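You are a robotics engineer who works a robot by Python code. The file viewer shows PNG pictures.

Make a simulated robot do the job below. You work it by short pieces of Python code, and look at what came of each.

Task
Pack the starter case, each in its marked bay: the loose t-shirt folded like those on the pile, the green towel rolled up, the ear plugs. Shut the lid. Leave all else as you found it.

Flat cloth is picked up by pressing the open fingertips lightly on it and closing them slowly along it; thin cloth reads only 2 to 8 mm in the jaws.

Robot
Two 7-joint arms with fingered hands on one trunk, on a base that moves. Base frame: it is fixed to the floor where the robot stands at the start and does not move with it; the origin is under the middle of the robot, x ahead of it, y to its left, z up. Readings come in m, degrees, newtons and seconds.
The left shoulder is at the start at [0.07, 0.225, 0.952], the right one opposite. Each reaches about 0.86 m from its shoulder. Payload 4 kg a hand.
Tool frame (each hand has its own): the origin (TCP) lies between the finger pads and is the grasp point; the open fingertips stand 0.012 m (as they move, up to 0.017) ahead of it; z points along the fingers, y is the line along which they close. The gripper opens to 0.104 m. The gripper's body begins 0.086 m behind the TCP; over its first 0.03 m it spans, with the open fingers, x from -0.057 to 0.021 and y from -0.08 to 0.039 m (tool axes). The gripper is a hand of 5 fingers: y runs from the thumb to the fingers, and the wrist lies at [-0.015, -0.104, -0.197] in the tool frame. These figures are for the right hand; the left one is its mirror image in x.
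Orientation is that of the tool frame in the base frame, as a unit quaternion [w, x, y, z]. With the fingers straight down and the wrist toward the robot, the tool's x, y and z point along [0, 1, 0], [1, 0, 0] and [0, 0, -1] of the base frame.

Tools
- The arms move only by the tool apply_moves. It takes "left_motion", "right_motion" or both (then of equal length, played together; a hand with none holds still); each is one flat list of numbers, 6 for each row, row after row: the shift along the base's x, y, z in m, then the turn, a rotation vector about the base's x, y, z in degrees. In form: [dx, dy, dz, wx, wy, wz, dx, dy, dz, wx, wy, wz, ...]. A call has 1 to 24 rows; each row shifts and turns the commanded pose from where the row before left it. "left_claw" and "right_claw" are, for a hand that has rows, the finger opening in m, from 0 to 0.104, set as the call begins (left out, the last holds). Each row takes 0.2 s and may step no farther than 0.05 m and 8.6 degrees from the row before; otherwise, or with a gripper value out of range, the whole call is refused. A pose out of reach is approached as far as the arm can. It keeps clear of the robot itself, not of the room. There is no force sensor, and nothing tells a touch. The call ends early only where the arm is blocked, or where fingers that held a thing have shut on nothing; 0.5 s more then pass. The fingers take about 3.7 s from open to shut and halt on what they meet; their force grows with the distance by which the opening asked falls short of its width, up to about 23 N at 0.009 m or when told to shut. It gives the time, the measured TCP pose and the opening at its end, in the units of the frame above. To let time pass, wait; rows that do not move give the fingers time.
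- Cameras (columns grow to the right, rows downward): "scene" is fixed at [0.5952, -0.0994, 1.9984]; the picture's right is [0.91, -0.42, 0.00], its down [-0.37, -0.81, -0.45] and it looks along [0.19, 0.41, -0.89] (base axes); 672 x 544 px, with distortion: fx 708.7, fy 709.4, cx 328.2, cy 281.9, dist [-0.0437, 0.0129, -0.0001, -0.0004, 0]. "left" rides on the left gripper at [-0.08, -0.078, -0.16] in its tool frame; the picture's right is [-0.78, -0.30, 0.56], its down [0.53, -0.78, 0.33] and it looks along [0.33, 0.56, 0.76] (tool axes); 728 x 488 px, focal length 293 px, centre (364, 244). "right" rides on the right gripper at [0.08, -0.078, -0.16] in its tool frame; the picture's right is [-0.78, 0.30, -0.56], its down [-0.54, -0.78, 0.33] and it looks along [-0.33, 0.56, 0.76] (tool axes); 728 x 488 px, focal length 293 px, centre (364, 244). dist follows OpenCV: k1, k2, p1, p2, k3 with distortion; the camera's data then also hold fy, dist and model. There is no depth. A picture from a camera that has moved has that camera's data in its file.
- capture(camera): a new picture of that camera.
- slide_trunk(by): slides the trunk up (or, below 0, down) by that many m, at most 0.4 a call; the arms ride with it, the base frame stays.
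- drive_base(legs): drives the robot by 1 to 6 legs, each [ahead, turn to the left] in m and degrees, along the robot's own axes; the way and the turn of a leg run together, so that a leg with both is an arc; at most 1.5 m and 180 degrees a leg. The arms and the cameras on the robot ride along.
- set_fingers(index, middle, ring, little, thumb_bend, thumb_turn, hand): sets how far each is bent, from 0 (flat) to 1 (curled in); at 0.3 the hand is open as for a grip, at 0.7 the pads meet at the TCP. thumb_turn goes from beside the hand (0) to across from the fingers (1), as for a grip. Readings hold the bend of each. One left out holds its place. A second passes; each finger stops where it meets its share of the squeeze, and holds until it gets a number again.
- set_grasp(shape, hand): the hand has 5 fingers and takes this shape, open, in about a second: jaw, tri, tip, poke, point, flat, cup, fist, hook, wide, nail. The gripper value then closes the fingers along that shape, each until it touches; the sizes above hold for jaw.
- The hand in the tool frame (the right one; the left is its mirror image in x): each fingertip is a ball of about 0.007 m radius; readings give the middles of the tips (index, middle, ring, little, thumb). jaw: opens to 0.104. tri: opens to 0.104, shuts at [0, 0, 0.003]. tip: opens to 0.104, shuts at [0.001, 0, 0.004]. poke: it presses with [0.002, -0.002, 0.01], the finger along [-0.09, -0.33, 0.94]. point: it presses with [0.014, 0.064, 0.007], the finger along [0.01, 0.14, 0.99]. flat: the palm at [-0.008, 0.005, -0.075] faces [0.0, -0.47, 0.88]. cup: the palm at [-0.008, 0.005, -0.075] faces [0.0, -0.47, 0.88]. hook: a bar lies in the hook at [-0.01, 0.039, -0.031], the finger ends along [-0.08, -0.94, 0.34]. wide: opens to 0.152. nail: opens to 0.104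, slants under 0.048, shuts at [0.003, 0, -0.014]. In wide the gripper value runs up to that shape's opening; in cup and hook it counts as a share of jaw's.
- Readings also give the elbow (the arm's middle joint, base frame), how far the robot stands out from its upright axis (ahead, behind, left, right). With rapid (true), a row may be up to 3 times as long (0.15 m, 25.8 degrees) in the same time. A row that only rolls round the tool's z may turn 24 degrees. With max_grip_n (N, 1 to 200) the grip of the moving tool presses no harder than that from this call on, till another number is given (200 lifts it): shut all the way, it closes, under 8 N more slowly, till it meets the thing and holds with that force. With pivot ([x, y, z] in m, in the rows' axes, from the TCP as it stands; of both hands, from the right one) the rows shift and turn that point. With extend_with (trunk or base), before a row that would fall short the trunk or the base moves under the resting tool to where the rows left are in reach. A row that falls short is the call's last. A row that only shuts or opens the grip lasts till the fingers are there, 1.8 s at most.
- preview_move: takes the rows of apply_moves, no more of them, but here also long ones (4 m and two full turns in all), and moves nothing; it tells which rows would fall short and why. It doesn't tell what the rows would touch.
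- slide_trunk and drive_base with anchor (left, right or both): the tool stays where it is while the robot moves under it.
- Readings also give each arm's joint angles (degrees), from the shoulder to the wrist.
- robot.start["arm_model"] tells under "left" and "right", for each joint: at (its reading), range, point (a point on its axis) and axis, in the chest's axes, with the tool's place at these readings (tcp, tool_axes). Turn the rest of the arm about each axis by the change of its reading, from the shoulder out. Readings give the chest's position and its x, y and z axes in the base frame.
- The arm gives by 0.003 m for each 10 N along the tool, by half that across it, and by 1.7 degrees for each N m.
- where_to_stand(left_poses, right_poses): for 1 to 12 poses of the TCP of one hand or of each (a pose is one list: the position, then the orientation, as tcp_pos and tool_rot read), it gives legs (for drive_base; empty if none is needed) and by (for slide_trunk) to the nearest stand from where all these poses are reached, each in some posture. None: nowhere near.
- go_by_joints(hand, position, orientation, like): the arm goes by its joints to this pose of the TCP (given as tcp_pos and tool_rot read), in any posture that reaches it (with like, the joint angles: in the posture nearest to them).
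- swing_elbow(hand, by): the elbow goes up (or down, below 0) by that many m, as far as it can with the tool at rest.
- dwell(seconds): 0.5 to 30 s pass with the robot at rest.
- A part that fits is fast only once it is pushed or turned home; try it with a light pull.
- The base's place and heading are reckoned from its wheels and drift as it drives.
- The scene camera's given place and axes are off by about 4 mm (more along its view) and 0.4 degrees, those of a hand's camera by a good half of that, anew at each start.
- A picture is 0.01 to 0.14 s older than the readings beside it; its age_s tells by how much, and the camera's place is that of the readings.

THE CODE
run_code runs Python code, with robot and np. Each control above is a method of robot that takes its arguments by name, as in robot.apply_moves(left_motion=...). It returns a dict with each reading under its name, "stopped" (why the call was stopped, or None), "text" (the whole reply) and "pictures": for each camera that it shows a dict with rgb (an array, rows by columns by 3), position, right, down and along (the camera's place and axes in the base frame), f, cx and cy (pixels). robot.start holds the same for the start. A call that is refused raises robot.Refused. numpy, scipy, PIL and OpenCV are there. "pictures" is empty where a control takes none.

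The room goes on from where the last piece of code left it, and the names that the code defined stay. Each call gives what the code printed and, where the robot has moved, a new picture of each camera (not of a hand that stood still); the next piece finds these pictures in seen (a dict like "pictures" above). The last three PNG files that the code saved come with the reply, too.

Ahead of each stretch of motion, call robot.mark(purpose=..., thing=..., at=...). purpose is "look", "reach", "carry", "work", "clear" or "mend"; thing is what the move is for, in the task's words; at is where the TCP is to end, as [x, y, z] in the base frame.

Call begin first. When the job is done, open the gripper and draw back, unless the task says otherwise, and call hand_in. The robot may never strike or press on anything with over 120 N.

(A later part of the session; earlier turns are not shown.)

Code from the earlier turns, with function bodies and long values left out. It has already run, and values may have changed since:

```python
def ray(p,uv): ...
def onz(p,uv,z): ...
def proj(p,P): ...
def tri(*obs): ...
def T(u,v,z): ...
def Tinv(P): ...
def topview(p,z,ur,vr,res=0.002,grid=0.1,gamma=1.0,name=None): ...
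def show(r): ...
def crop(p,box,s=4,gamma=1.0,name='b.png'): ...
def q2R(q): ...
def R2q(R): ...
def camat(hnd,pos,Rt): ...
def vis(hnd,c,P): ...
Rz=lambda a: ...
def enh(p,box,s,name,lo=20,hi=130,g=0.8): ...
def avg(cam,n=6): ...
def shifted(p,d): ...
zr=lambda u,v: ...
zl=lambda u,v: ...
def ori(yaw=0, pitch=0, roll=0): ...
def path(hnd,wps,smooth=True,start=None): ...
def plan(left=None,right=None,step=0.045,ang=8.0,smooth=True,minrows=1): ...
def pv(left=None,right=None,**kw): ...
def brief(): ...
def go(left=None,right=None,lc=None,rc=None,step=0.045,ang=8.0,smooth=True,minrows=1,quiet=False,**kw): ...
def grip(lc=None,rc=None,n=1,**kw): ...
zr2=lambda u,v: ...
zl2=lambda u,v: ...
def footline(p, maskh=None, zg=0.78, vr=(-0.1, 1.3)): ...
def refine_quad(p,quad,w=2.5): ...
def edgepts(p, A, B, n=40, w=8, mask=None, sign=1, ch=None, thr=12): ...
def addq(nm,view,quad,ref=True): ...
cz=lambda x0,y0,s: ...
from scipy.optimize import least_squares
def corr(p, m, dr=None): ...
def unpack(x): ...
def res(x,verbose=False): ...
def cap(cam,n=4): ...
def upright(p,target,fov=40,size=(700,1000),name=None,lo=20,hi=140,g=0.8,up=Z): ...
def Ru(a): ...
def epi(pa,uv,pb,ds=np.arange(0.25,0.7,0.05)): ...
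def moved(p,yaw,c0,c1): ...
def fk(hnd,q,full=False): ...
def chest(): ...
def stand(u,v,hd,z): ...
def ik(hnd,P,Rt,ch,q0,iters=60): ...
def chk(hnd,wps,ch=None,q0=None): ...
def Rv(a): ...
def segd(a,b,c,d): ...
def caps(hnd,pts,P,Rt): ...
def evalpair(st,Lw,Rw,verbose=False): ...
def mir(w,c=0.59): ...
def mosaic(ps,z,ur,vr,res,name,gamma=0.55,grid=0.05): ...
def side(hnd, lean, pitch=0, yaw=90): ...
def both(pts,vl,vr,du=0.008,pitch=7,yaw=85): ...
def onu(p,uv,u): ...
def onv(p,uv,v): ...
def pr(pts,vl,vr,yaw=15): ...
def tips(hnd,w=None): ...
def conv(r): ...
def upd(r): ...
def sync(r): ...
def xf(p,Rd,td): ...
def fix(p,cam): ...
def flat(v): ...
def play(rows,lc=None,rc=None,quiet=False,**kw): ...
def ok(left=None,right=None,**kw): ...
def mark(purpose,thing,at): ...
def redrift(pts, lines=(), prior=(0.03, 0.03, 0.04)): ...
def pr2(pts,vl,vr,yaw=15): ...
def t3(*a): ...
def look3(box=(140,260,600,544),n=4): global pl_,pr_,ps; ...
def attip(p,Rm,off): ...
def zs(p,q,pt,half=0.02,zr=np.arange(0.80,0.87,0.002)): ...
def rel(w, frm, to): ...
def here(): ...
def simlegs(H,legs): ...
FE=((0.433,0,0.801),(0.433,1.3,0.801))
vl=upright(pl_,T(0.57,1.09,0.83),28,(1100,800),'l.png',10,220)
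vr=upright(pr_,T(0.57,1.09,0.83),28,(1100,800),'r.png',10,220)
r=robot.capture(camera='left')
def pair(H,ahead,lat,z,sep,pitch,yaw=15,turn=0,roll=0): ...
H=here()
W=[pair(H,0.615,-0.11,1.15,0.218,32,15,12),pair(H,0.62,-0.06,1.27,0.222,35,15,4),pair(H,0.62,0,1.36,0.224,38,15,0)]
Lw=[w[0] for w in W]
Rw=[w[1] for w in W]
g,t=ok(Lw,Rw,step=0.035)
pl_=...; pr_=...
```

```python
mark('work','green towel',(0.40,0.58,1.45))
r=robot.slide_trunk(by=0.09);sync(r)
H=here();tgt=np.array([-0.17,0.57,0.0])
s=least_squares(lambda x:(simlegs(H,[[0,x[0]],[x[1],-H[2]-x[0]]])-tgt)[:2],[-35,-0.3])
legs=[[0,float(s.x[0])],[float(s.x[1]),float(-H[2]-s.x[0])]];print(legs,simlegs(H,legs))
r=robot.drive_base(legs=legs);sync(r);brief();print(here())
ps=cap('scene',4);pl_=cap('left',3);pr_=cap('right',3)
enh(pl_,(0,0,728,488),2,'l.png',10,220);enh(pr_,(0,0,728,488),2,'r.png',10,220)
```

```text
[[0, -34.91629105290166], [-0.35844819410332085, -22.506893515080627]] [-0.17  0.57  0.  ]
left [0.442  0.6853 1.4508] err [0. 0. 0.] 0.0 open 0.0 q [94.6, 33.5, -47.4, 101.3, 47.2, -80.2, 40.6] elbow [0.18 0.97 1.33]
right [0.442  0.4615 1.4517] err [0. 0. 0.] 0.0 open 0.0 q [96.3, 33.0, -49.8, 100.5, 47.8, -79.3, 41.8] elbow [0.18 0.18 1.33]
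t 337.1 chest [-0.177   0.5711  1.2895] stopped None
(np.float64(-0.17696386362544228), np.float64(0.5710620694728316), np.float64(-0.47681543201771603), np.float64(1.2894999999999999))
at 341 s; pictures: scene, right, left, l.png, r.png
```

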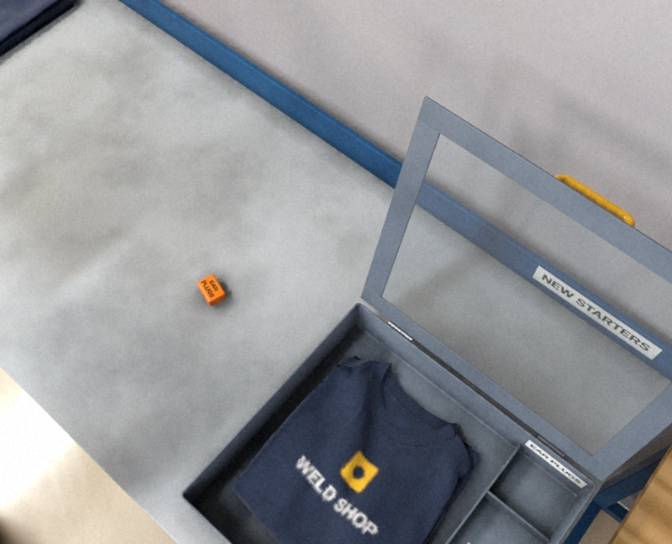

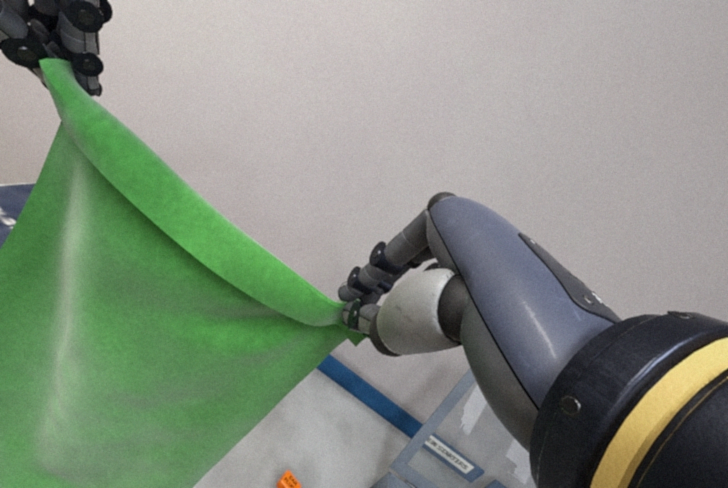

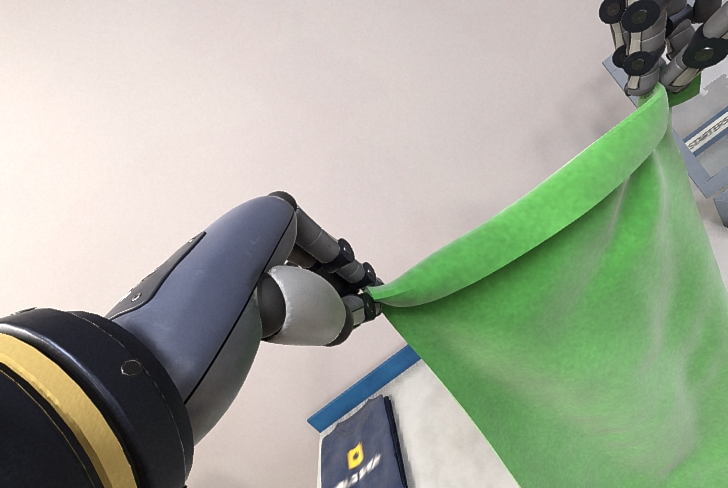

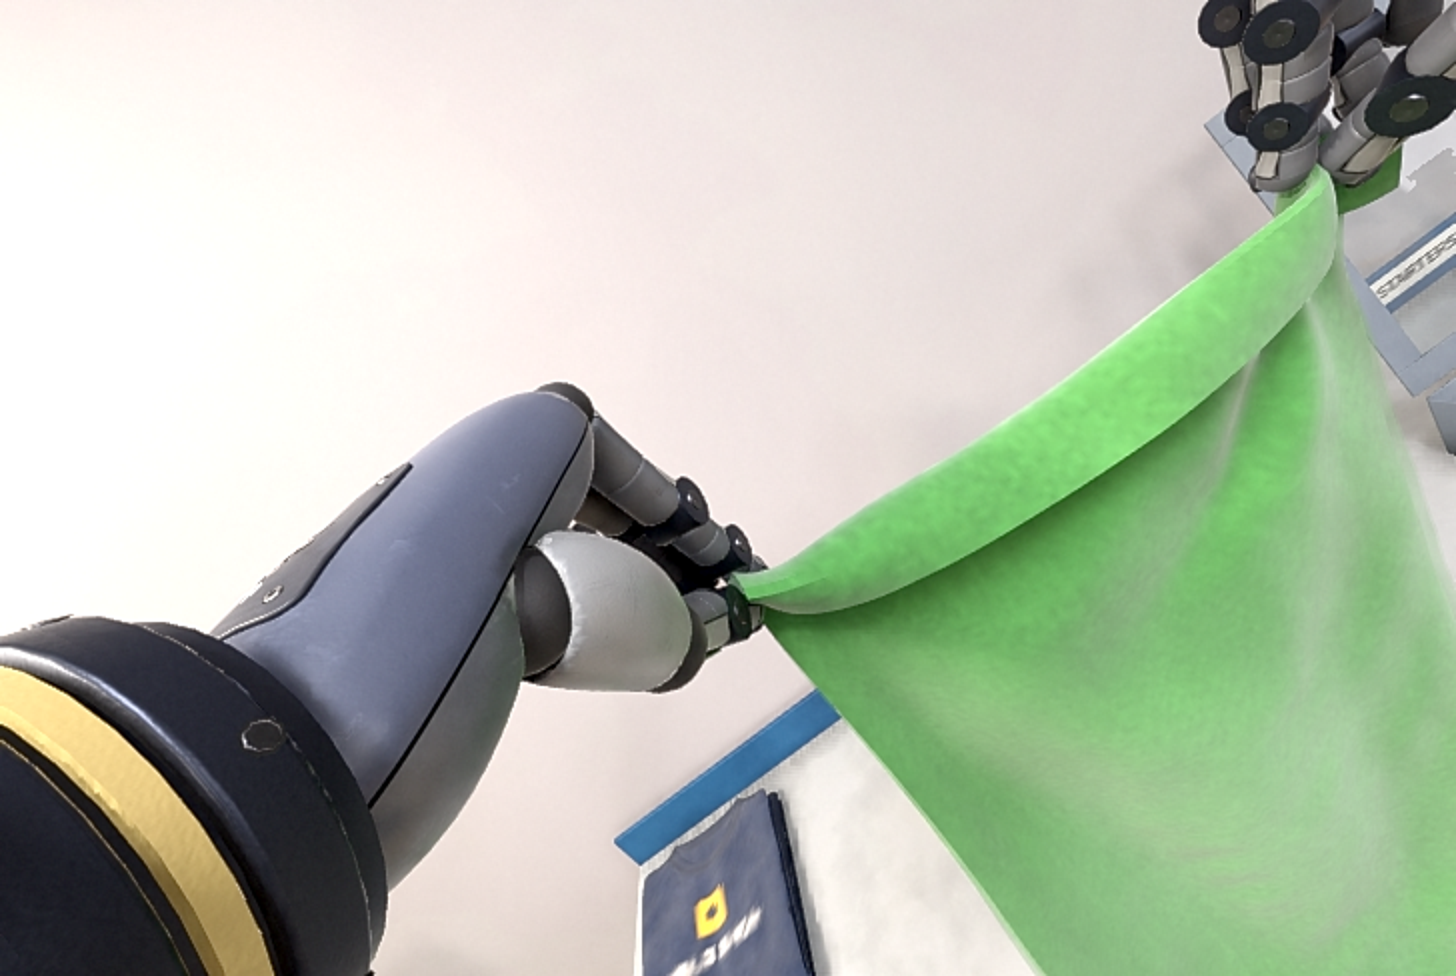

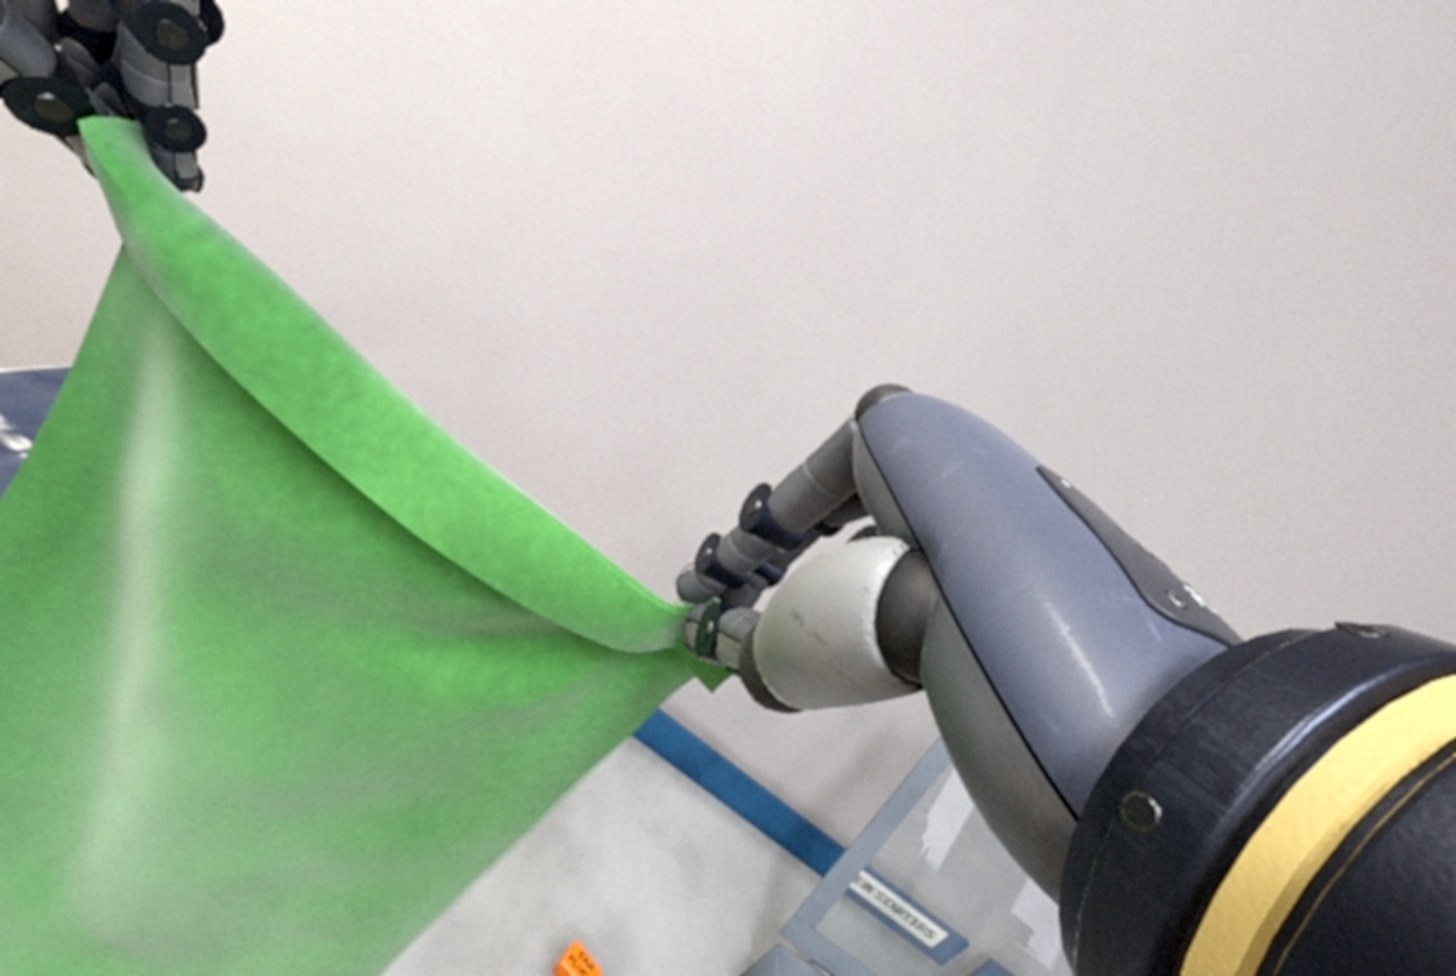

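```python
H=here();H=(H[0],H[1],0,H[3])
W=[pair(H,0.55,0,1.41,0.224,25,15),pair(H,0.54,0,1.28,0.224,14,15),pair(H,0.545,0,1.15,0.224,5,15)]
Lw=[w[0] for w in W];Rw=[w[1] for w in W]
g,t=ok(Lw,Rw,step=0.035);print(t)
if g:
    go(Lw,Rw,step=0.035)
    pl_=cap('left',4);pr_=cap('right',4)
    enh(pl_,(0,0,728,488),2,'l.png',10,220);enh(pr_,(0,0,728,488),2,'r.png',10,220)
```

```text
ok 10
left [0.3705 0.6833 1.1492] err [ 0.0025  0.0002 -0.0008] 0.1 open 0.0 q [71.6, 40.0, -58.6, 116.5, 51.4, -87.6, 50.3] elbow [0.15 0.99 1.22]
right [0.37   0.4598 1.1488] err [ 0.002   0.0007 -0.0012] 0.3 open 0.0 q [72.8, 39.9, -60.3, 116.3, 51.6, -86.8, 51.0] elbow [0.15 0.15 1.22]
t 344.5 chest [-0.1752  0.5719  1.2892] stopped None
at 347 s; pictures: scene, right, left, l.png, r.png
```

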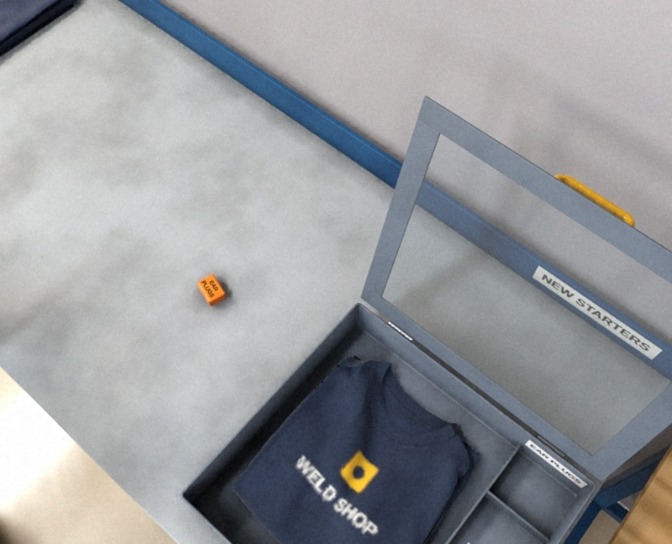

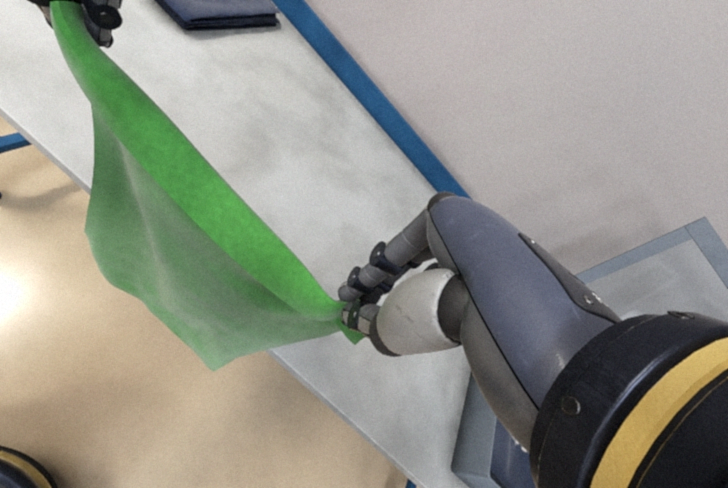

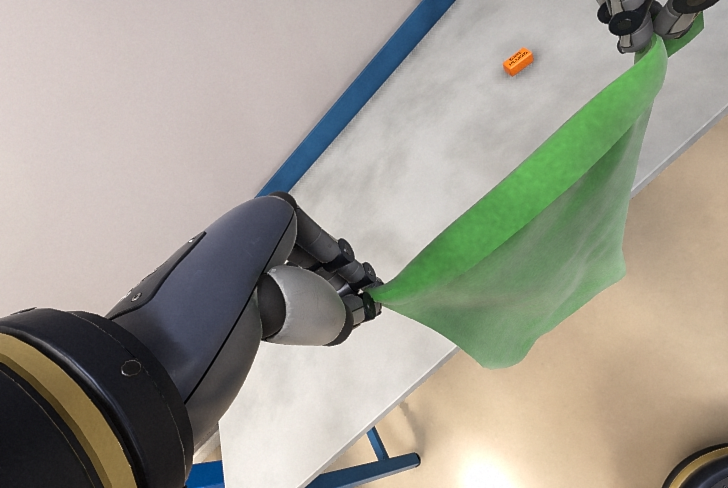

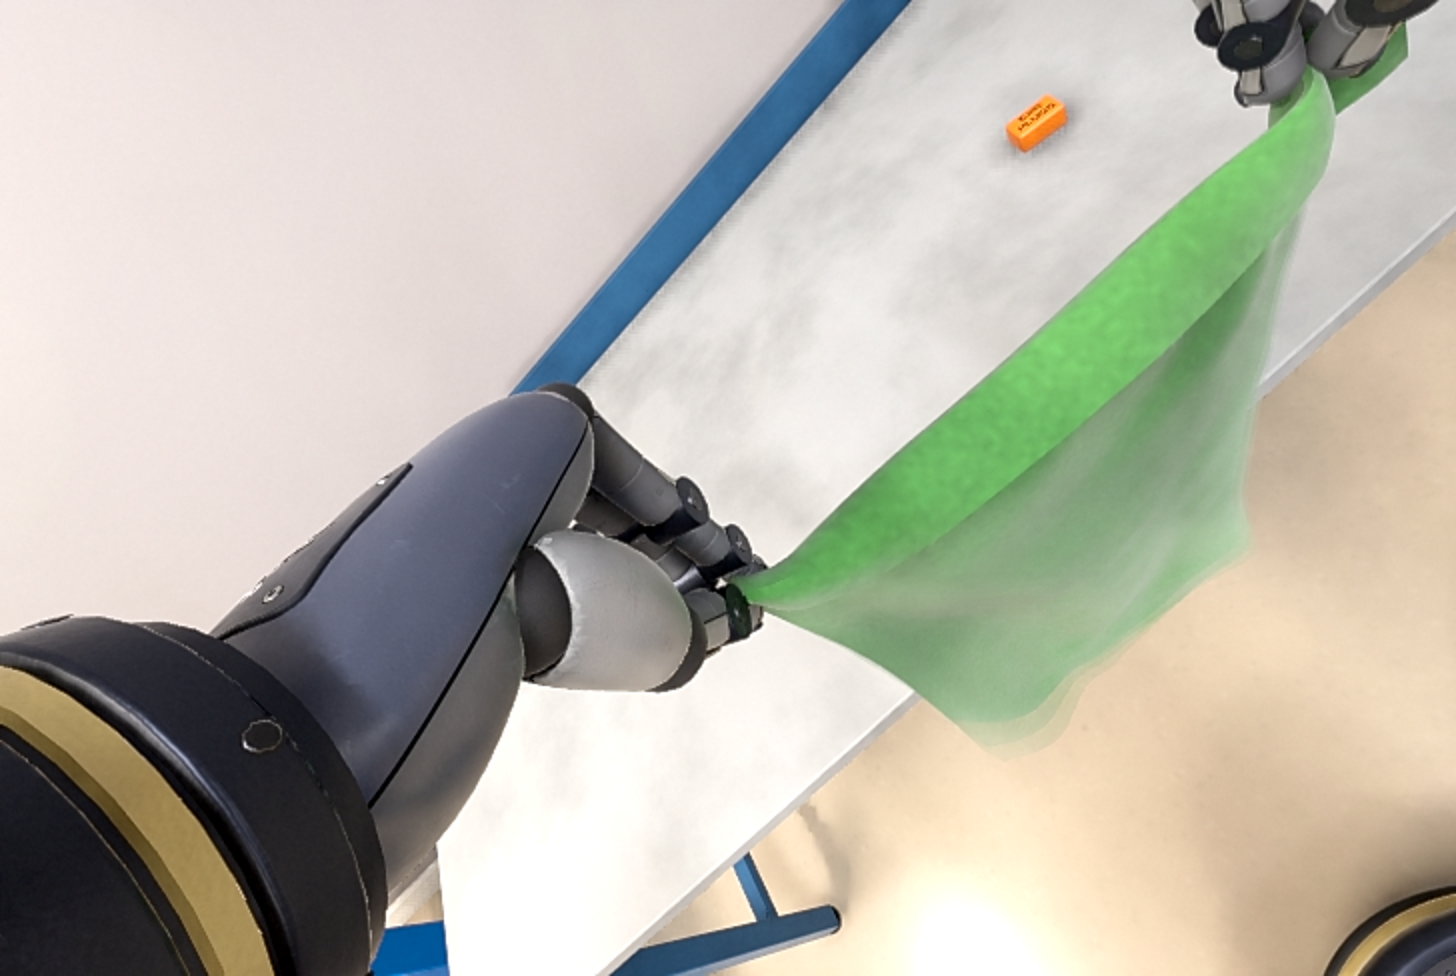

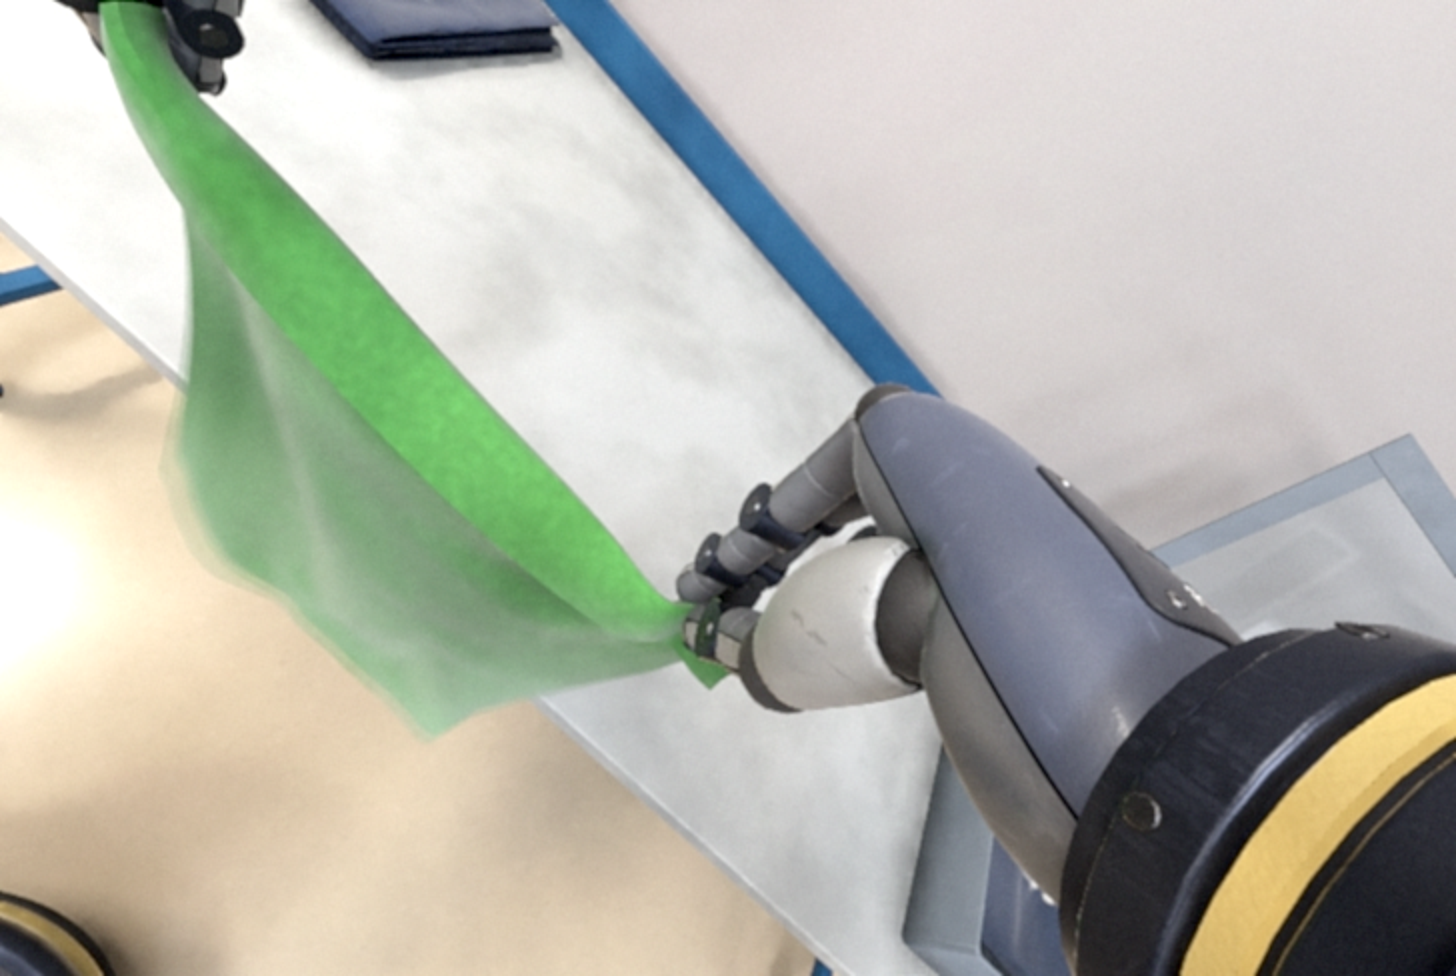

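```python
sl=fix(dict(seen['left']),'left');sr=fix(dict(seen['right']),'right')
print(t3((sl,(625,273)),(sr,(214,371))),t3((sl,(485,367)),(sr,(85,232))))
pts_=[(pl_,(1049/2,95/2),(0.797,0.194,0.822)),(pl_,(1007/2,127/2),(0.810,0.241,0.822)),(pr_,(1411/2,434/2),(1.0355,-0.498,1.3085))]
for p,uv,X in pts_: print(uv,proj(p,T(*X)[None]).round(1))
for X in [(1.0323,-0.0198,1.3085),(0.765,0.204,0.822),(0.780,0.25,0.822)]: print(X,proj(pr_,T(*X)[None]).round(1),proj(pl_,T(*X)[None]).round(1))
for px in [(640,950),(800,790),(1300,350),(1440,222)]: print(Tinv(onz(pl_,np.array(px)/2,0.801)).round(3))
for px in [(20,235),(170,372),(560,715),(780,925)]: print(Tinv(onz(pr_,np.array(px)/2,0.801)).round(3))
enh(pl_,(480,30,560,95),12,'l.png',10,250);
```

```text
(array([0.366 , 0.4531, 0.718 ]), [0.0002, 0.0002]) (array([0.3647, 0.6995, 0.8521]), [0.0022, 0.0022])
(524.5, 47.5) [[518.5  47.4]]
(503.5, 63.5) [[497.7  63.9]]
(705.5, 217.0) [[800.2 358.4]]
(1.0323, -0.0198, 1.3085) [[701.7 211.6]] [[ 432.7 -390.8]]
(0.765, 0.204, 0.822) [[424.5 291.7]] [[527.   53.1]]
(0.78, 0.25, 0.822) [[414.5 275.1]] [[505.   69.4]]
[0.415 1.07  0.801]
[0.426 0.854 0.801]
[0.424 0.342 0.801]
[0.425 0.224 0.801]
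[0.425 0.904 0.801]
[0.423 0.779 0.801]
[0.425 0.395 0.801]
[0.416 0.116 0.801]
at 347 s; pictures: l.png
```

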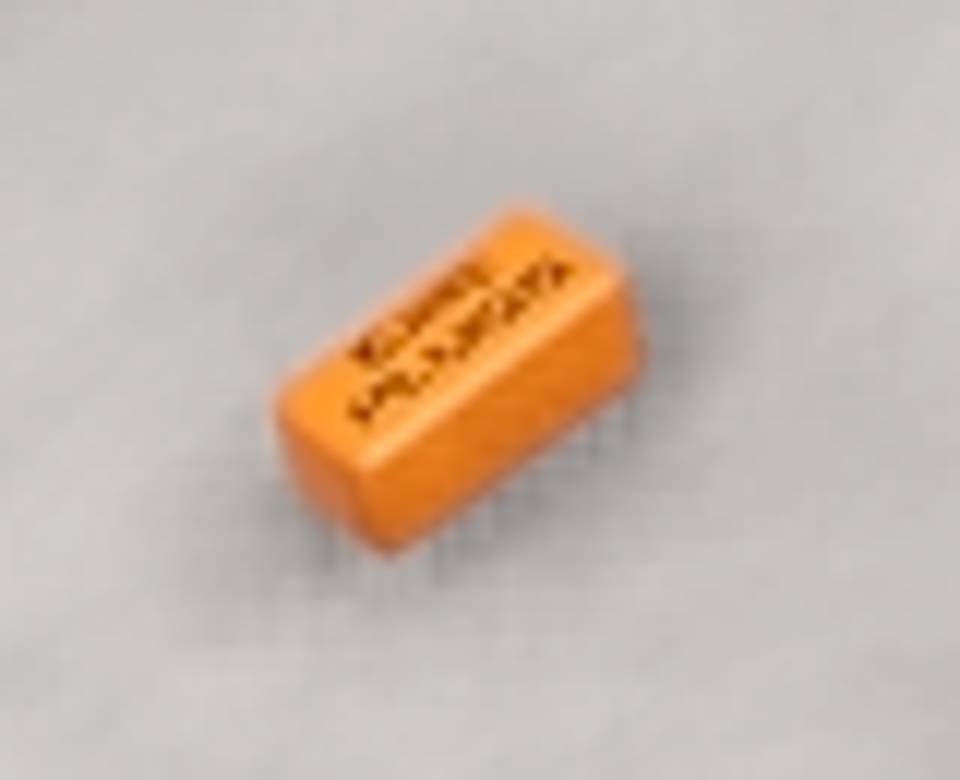

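```python
pts_=[(pl_,(480+525/12-.5,30+200/12-.5),(0.797,0.194,0.822)),(pl_,(480+272/12-.5,30+400/12-.5),(0.810,0.241,0.822)),(pl_,(480+365/12-.5,30+470/12-.5),(0.78,0.25,0.822)),(pr_,(705.3,216.5),(1.0323,-0.0198,1.3085))]
ln=[(pl_,np.array(px)/2,*FE) for px in [(800,788),(1300,348),(1440,220)]]+[(pr_,np.array(px)/2,*FE) for px in [(20,235),(170,372),(560,715)]]
Rr,t=redrift(pts_,ln);print(here())
H=here()
Lw,Rw=pr([(0.385,1.02,5),(0.43,0.925,3),(0.50,0.88,0)],H[1]+0.112,H[1]-0.112)
print(ok(Lw,Rw))
```

```text
drift [0.0075 0.    ] 0.2712688449804349 res [ 0.3  0.1  0.2 -0.  -0.1 -0.2 -0.5 -0.4] 0.3486801550149053
(np.float64(-0.16771115961871647), np.float64(0.5718675444475126), np.float64(-0.20554658703727924), np.float64(1.2891999999999997))
(True, 'ok 8')
at 349 s; pictures: scene
```

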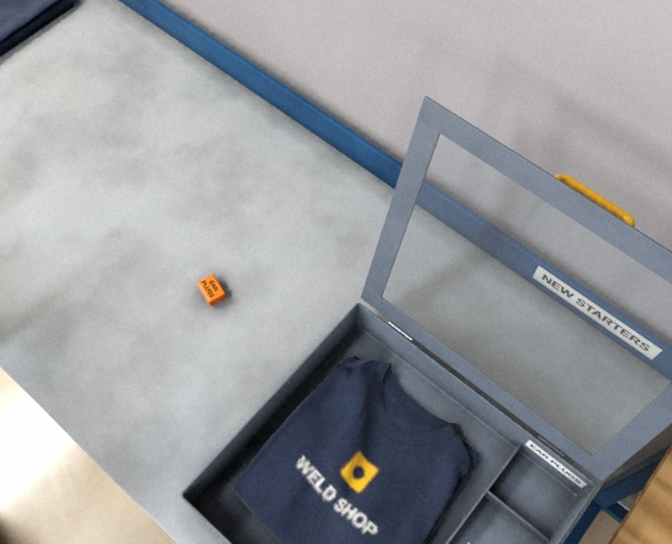

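```python
mark('work','green towel',(0.945,0.57,0.88))
go(Lw,Rw,step=0.04,quiet=True)
r=robot.drive_base(legs=[[0.44,0]]);sync(r);brief();print(here())
ps=cap('scene',6);pl_=cap('left',3);pr_=cap('right',3)
enh(pl_,(0,0,728,488),2,'l.png',10,220);enh(pr_,(0,0,728,488),2,'r.png',10,220)
topview(ps,0.805,(0.42,1.1),(0.2,0.9),0.0007,0.05,0.8,'s.png');
```

```text
left [0.9395 0.6983 0.8798] err [0. 0. 0.] 0.0 open 0.0 q [56.3, 23.8, -70.0, 68.3, 40.1, -50.8, 34.0] elbow [0.6  0.92 1.12]
right [0.9433 0.4735 0.879 ] err [0. 0. 0.] 0.0 open 0.0 q [58.0, 24.4, -73.2, 68.1, 41.6, -49.6, 35.4] elbow [0.61 0.24 1.13]
t 355.3 chest [0.27   0.5767 1.2898] stopped None
(np.float64(0.27004897804031003), np.float64(0.576667739938344), np.float64(0.7944534129627208), np.float64(1.2897999999999998))
at 356 s; pictures: scene, right, left, l.png, r.png, s.png
```

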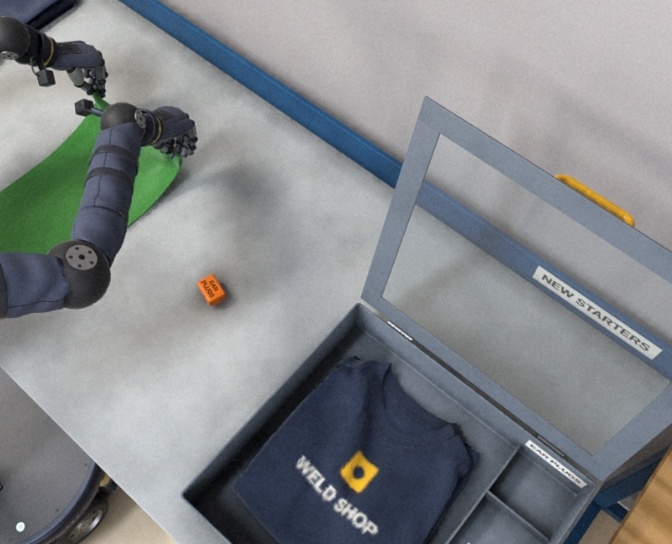

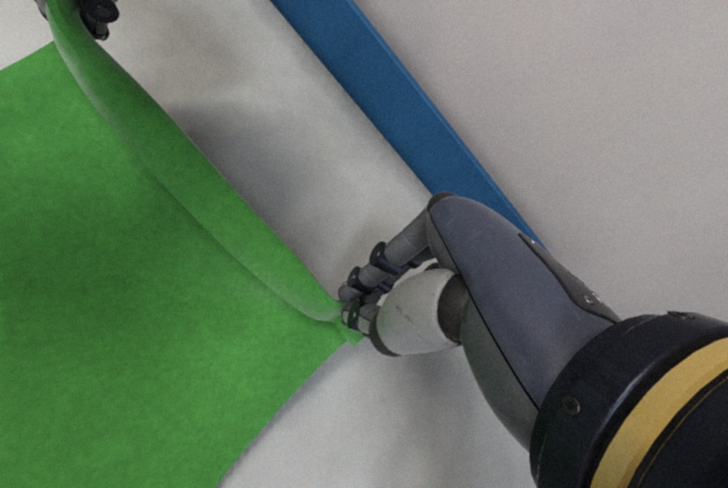

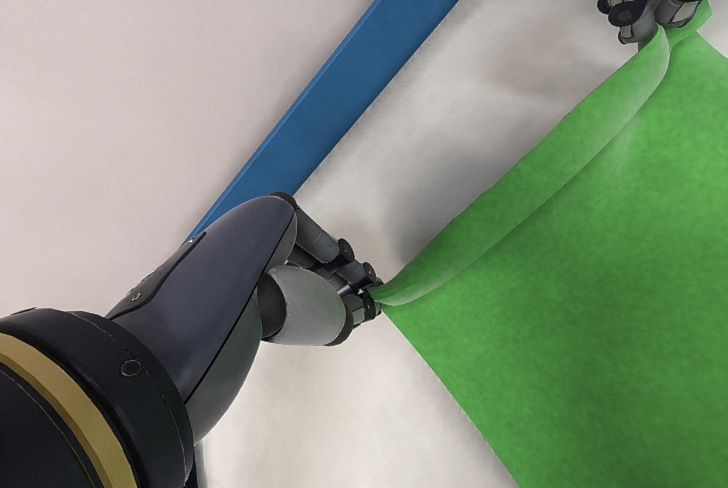

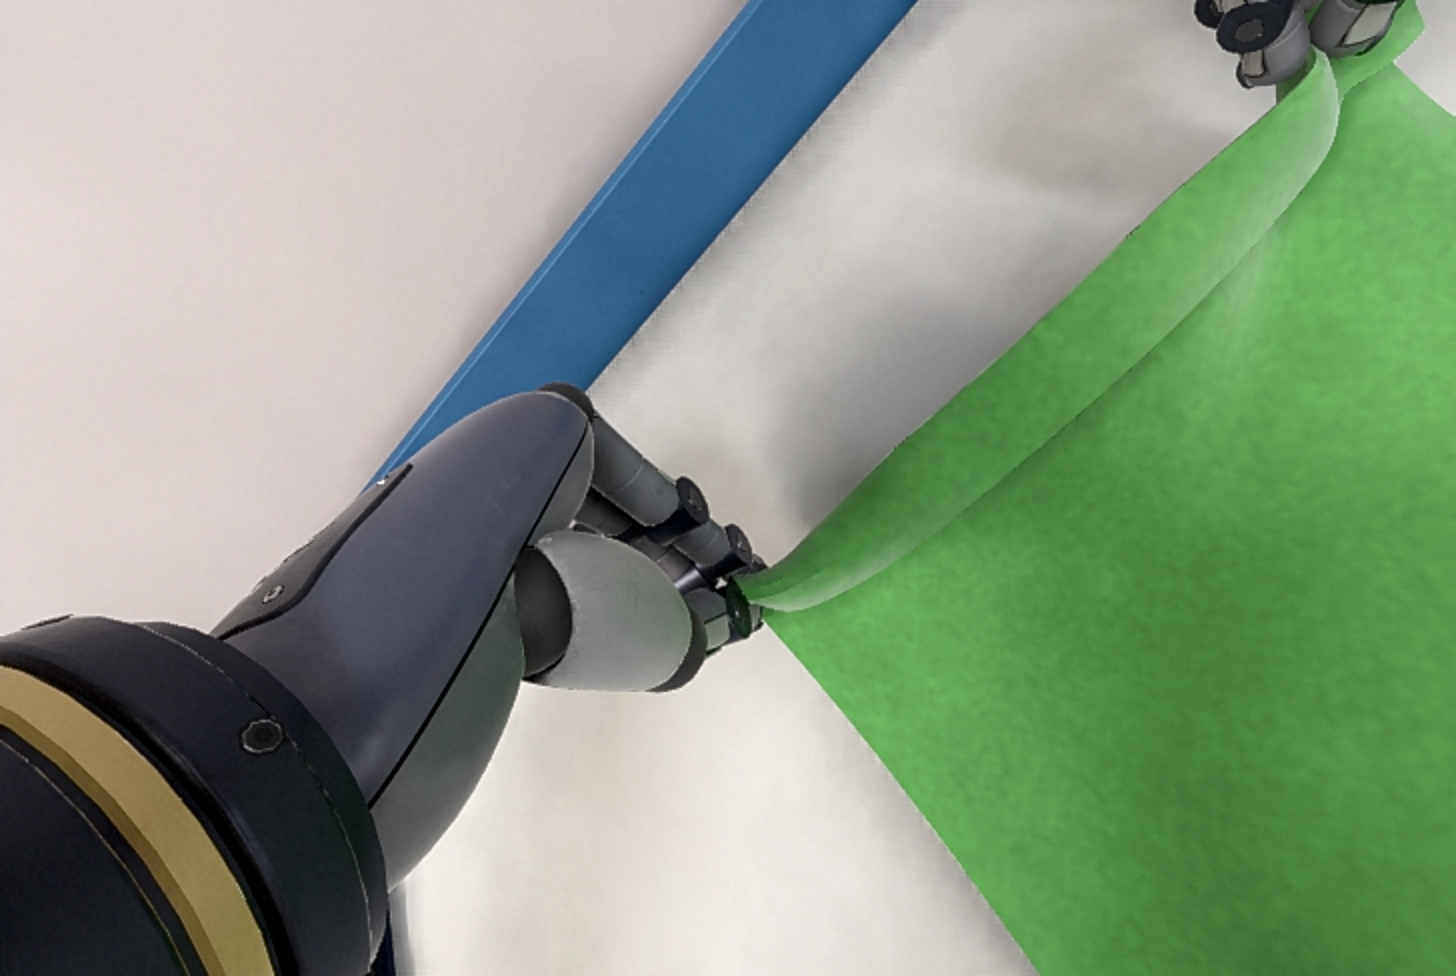

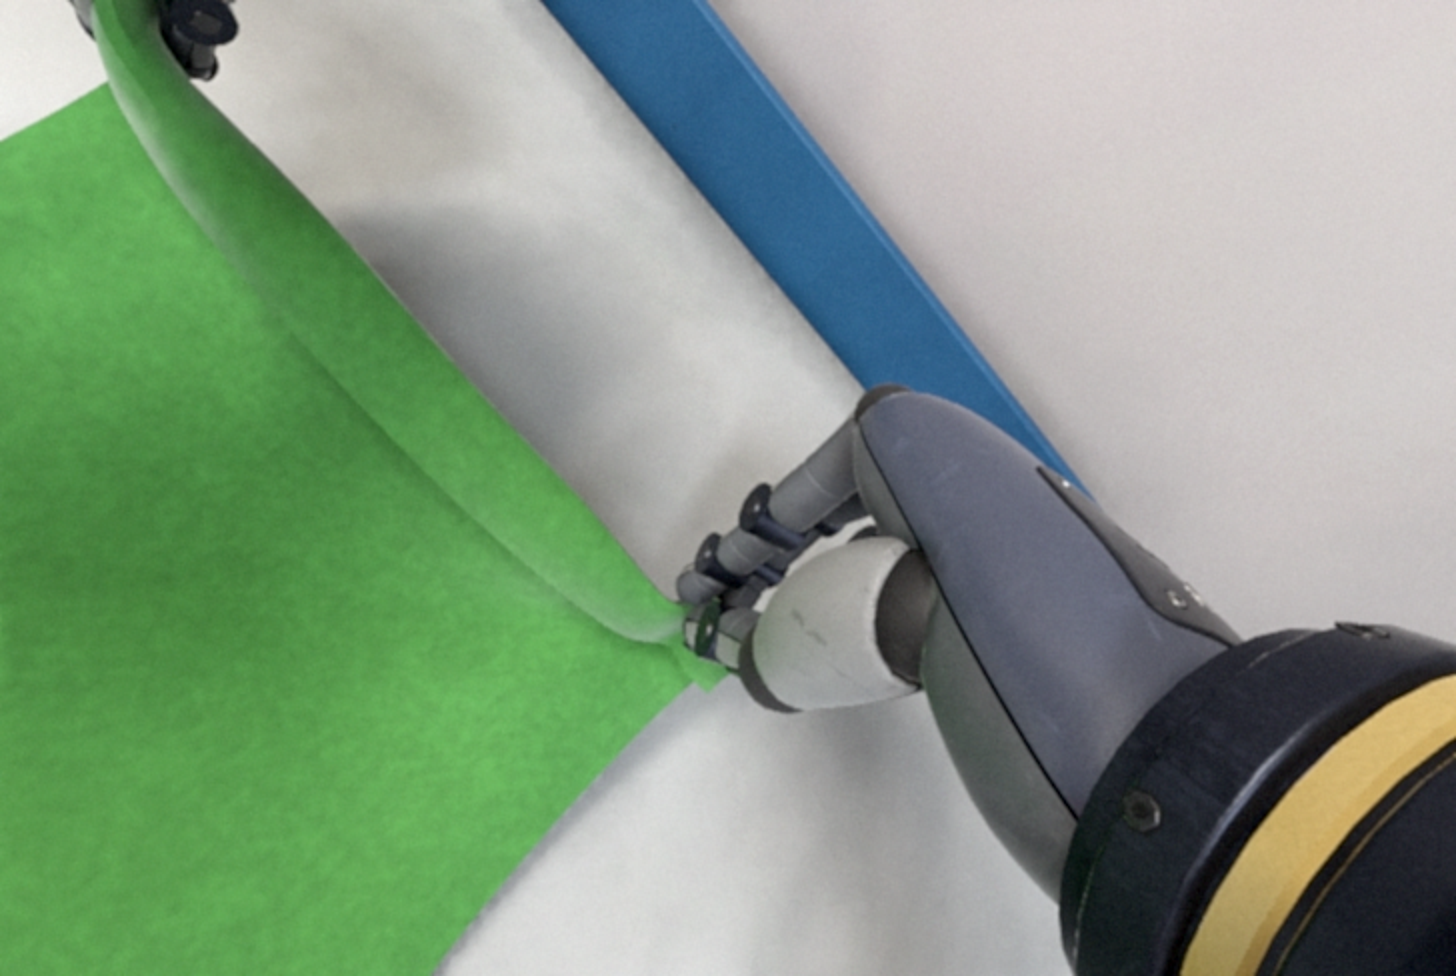

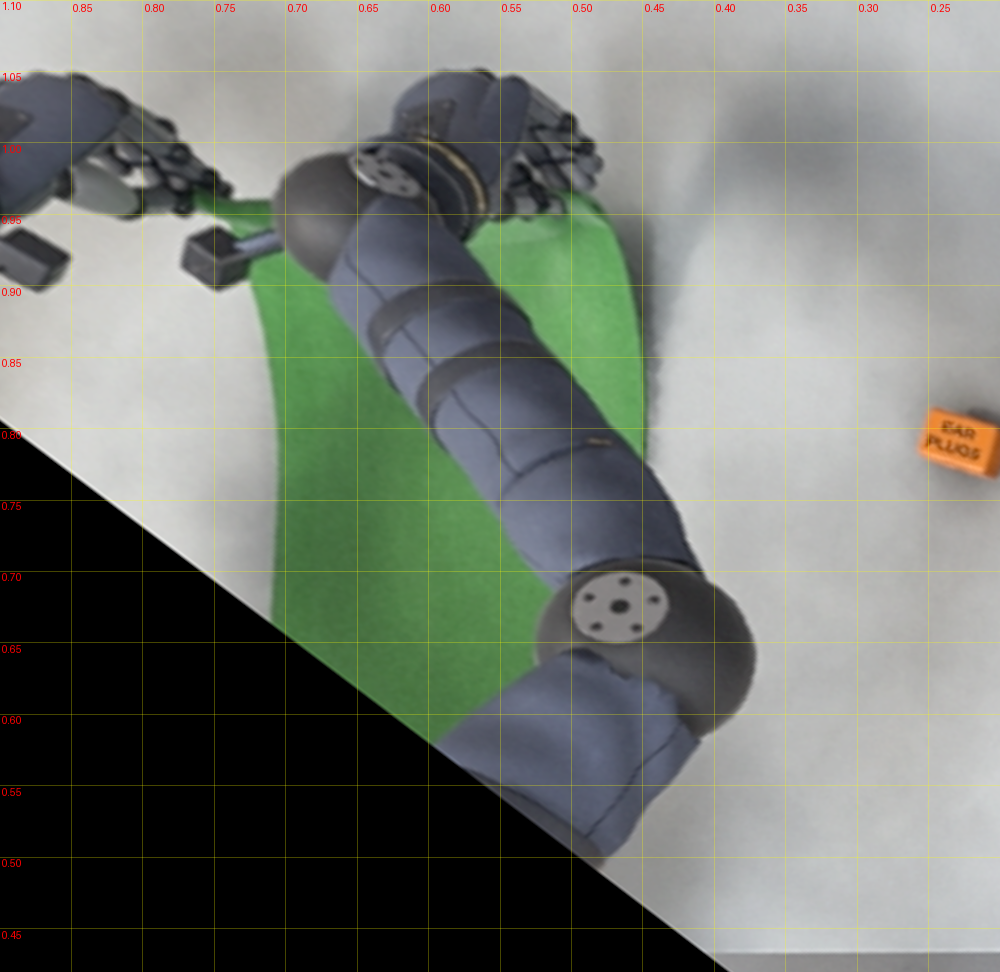

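```python
Lw,Rw=pr([(0.955,0.85,-6),(0.968,0.826,-12)],0.700,0.467,12)
g,t=ok(Lw,Rw,step=0.02);print(t)
def lookT(c=(0.9,0.58,0.82),fov=70,box=((0.6,1.1),(0.3,0.85))):
    global ps,pl_,pr_,vl,vr
    ps=cap('scene',6);pl_=cap('left',3);pr_=cap('right',3)
    enh(pl_,(0,0,728,488),2,'l.png',5,200);enh(pr_,(0,0,728,488),2,'r.png',5,200)
    topview(ps,0.81,box[0],box[1],0.0006,0.05,0.8,'s.png')
if g:
    go(Lw,Rw,step=0.02);lookT()
```

```text
ok 4
left [0.9695 0.6988 0.8251] err [ 0.0015 -0.0012 -0.0009] 0.2 open 0.0 q [61.5, 4.5, -67.9, 27.3, 54.8, -48.9, 11.2] elbow [0.63 0.81 1.14]
right [0.9695 0.468  0.8257] err [ 0.0015  0.001  -0.0003] 0.4 open 0.0 q [61.2, 7.7, -71.0, 32.6, 55.5, -49.2, 16.1] elbow [0.64 0.33 1.14]
t 356.8 chest [0.2721 0.5765 1.2897] stopped None
at 357 s; pictures: scene, right, left, l.png, r.png, s.png
```

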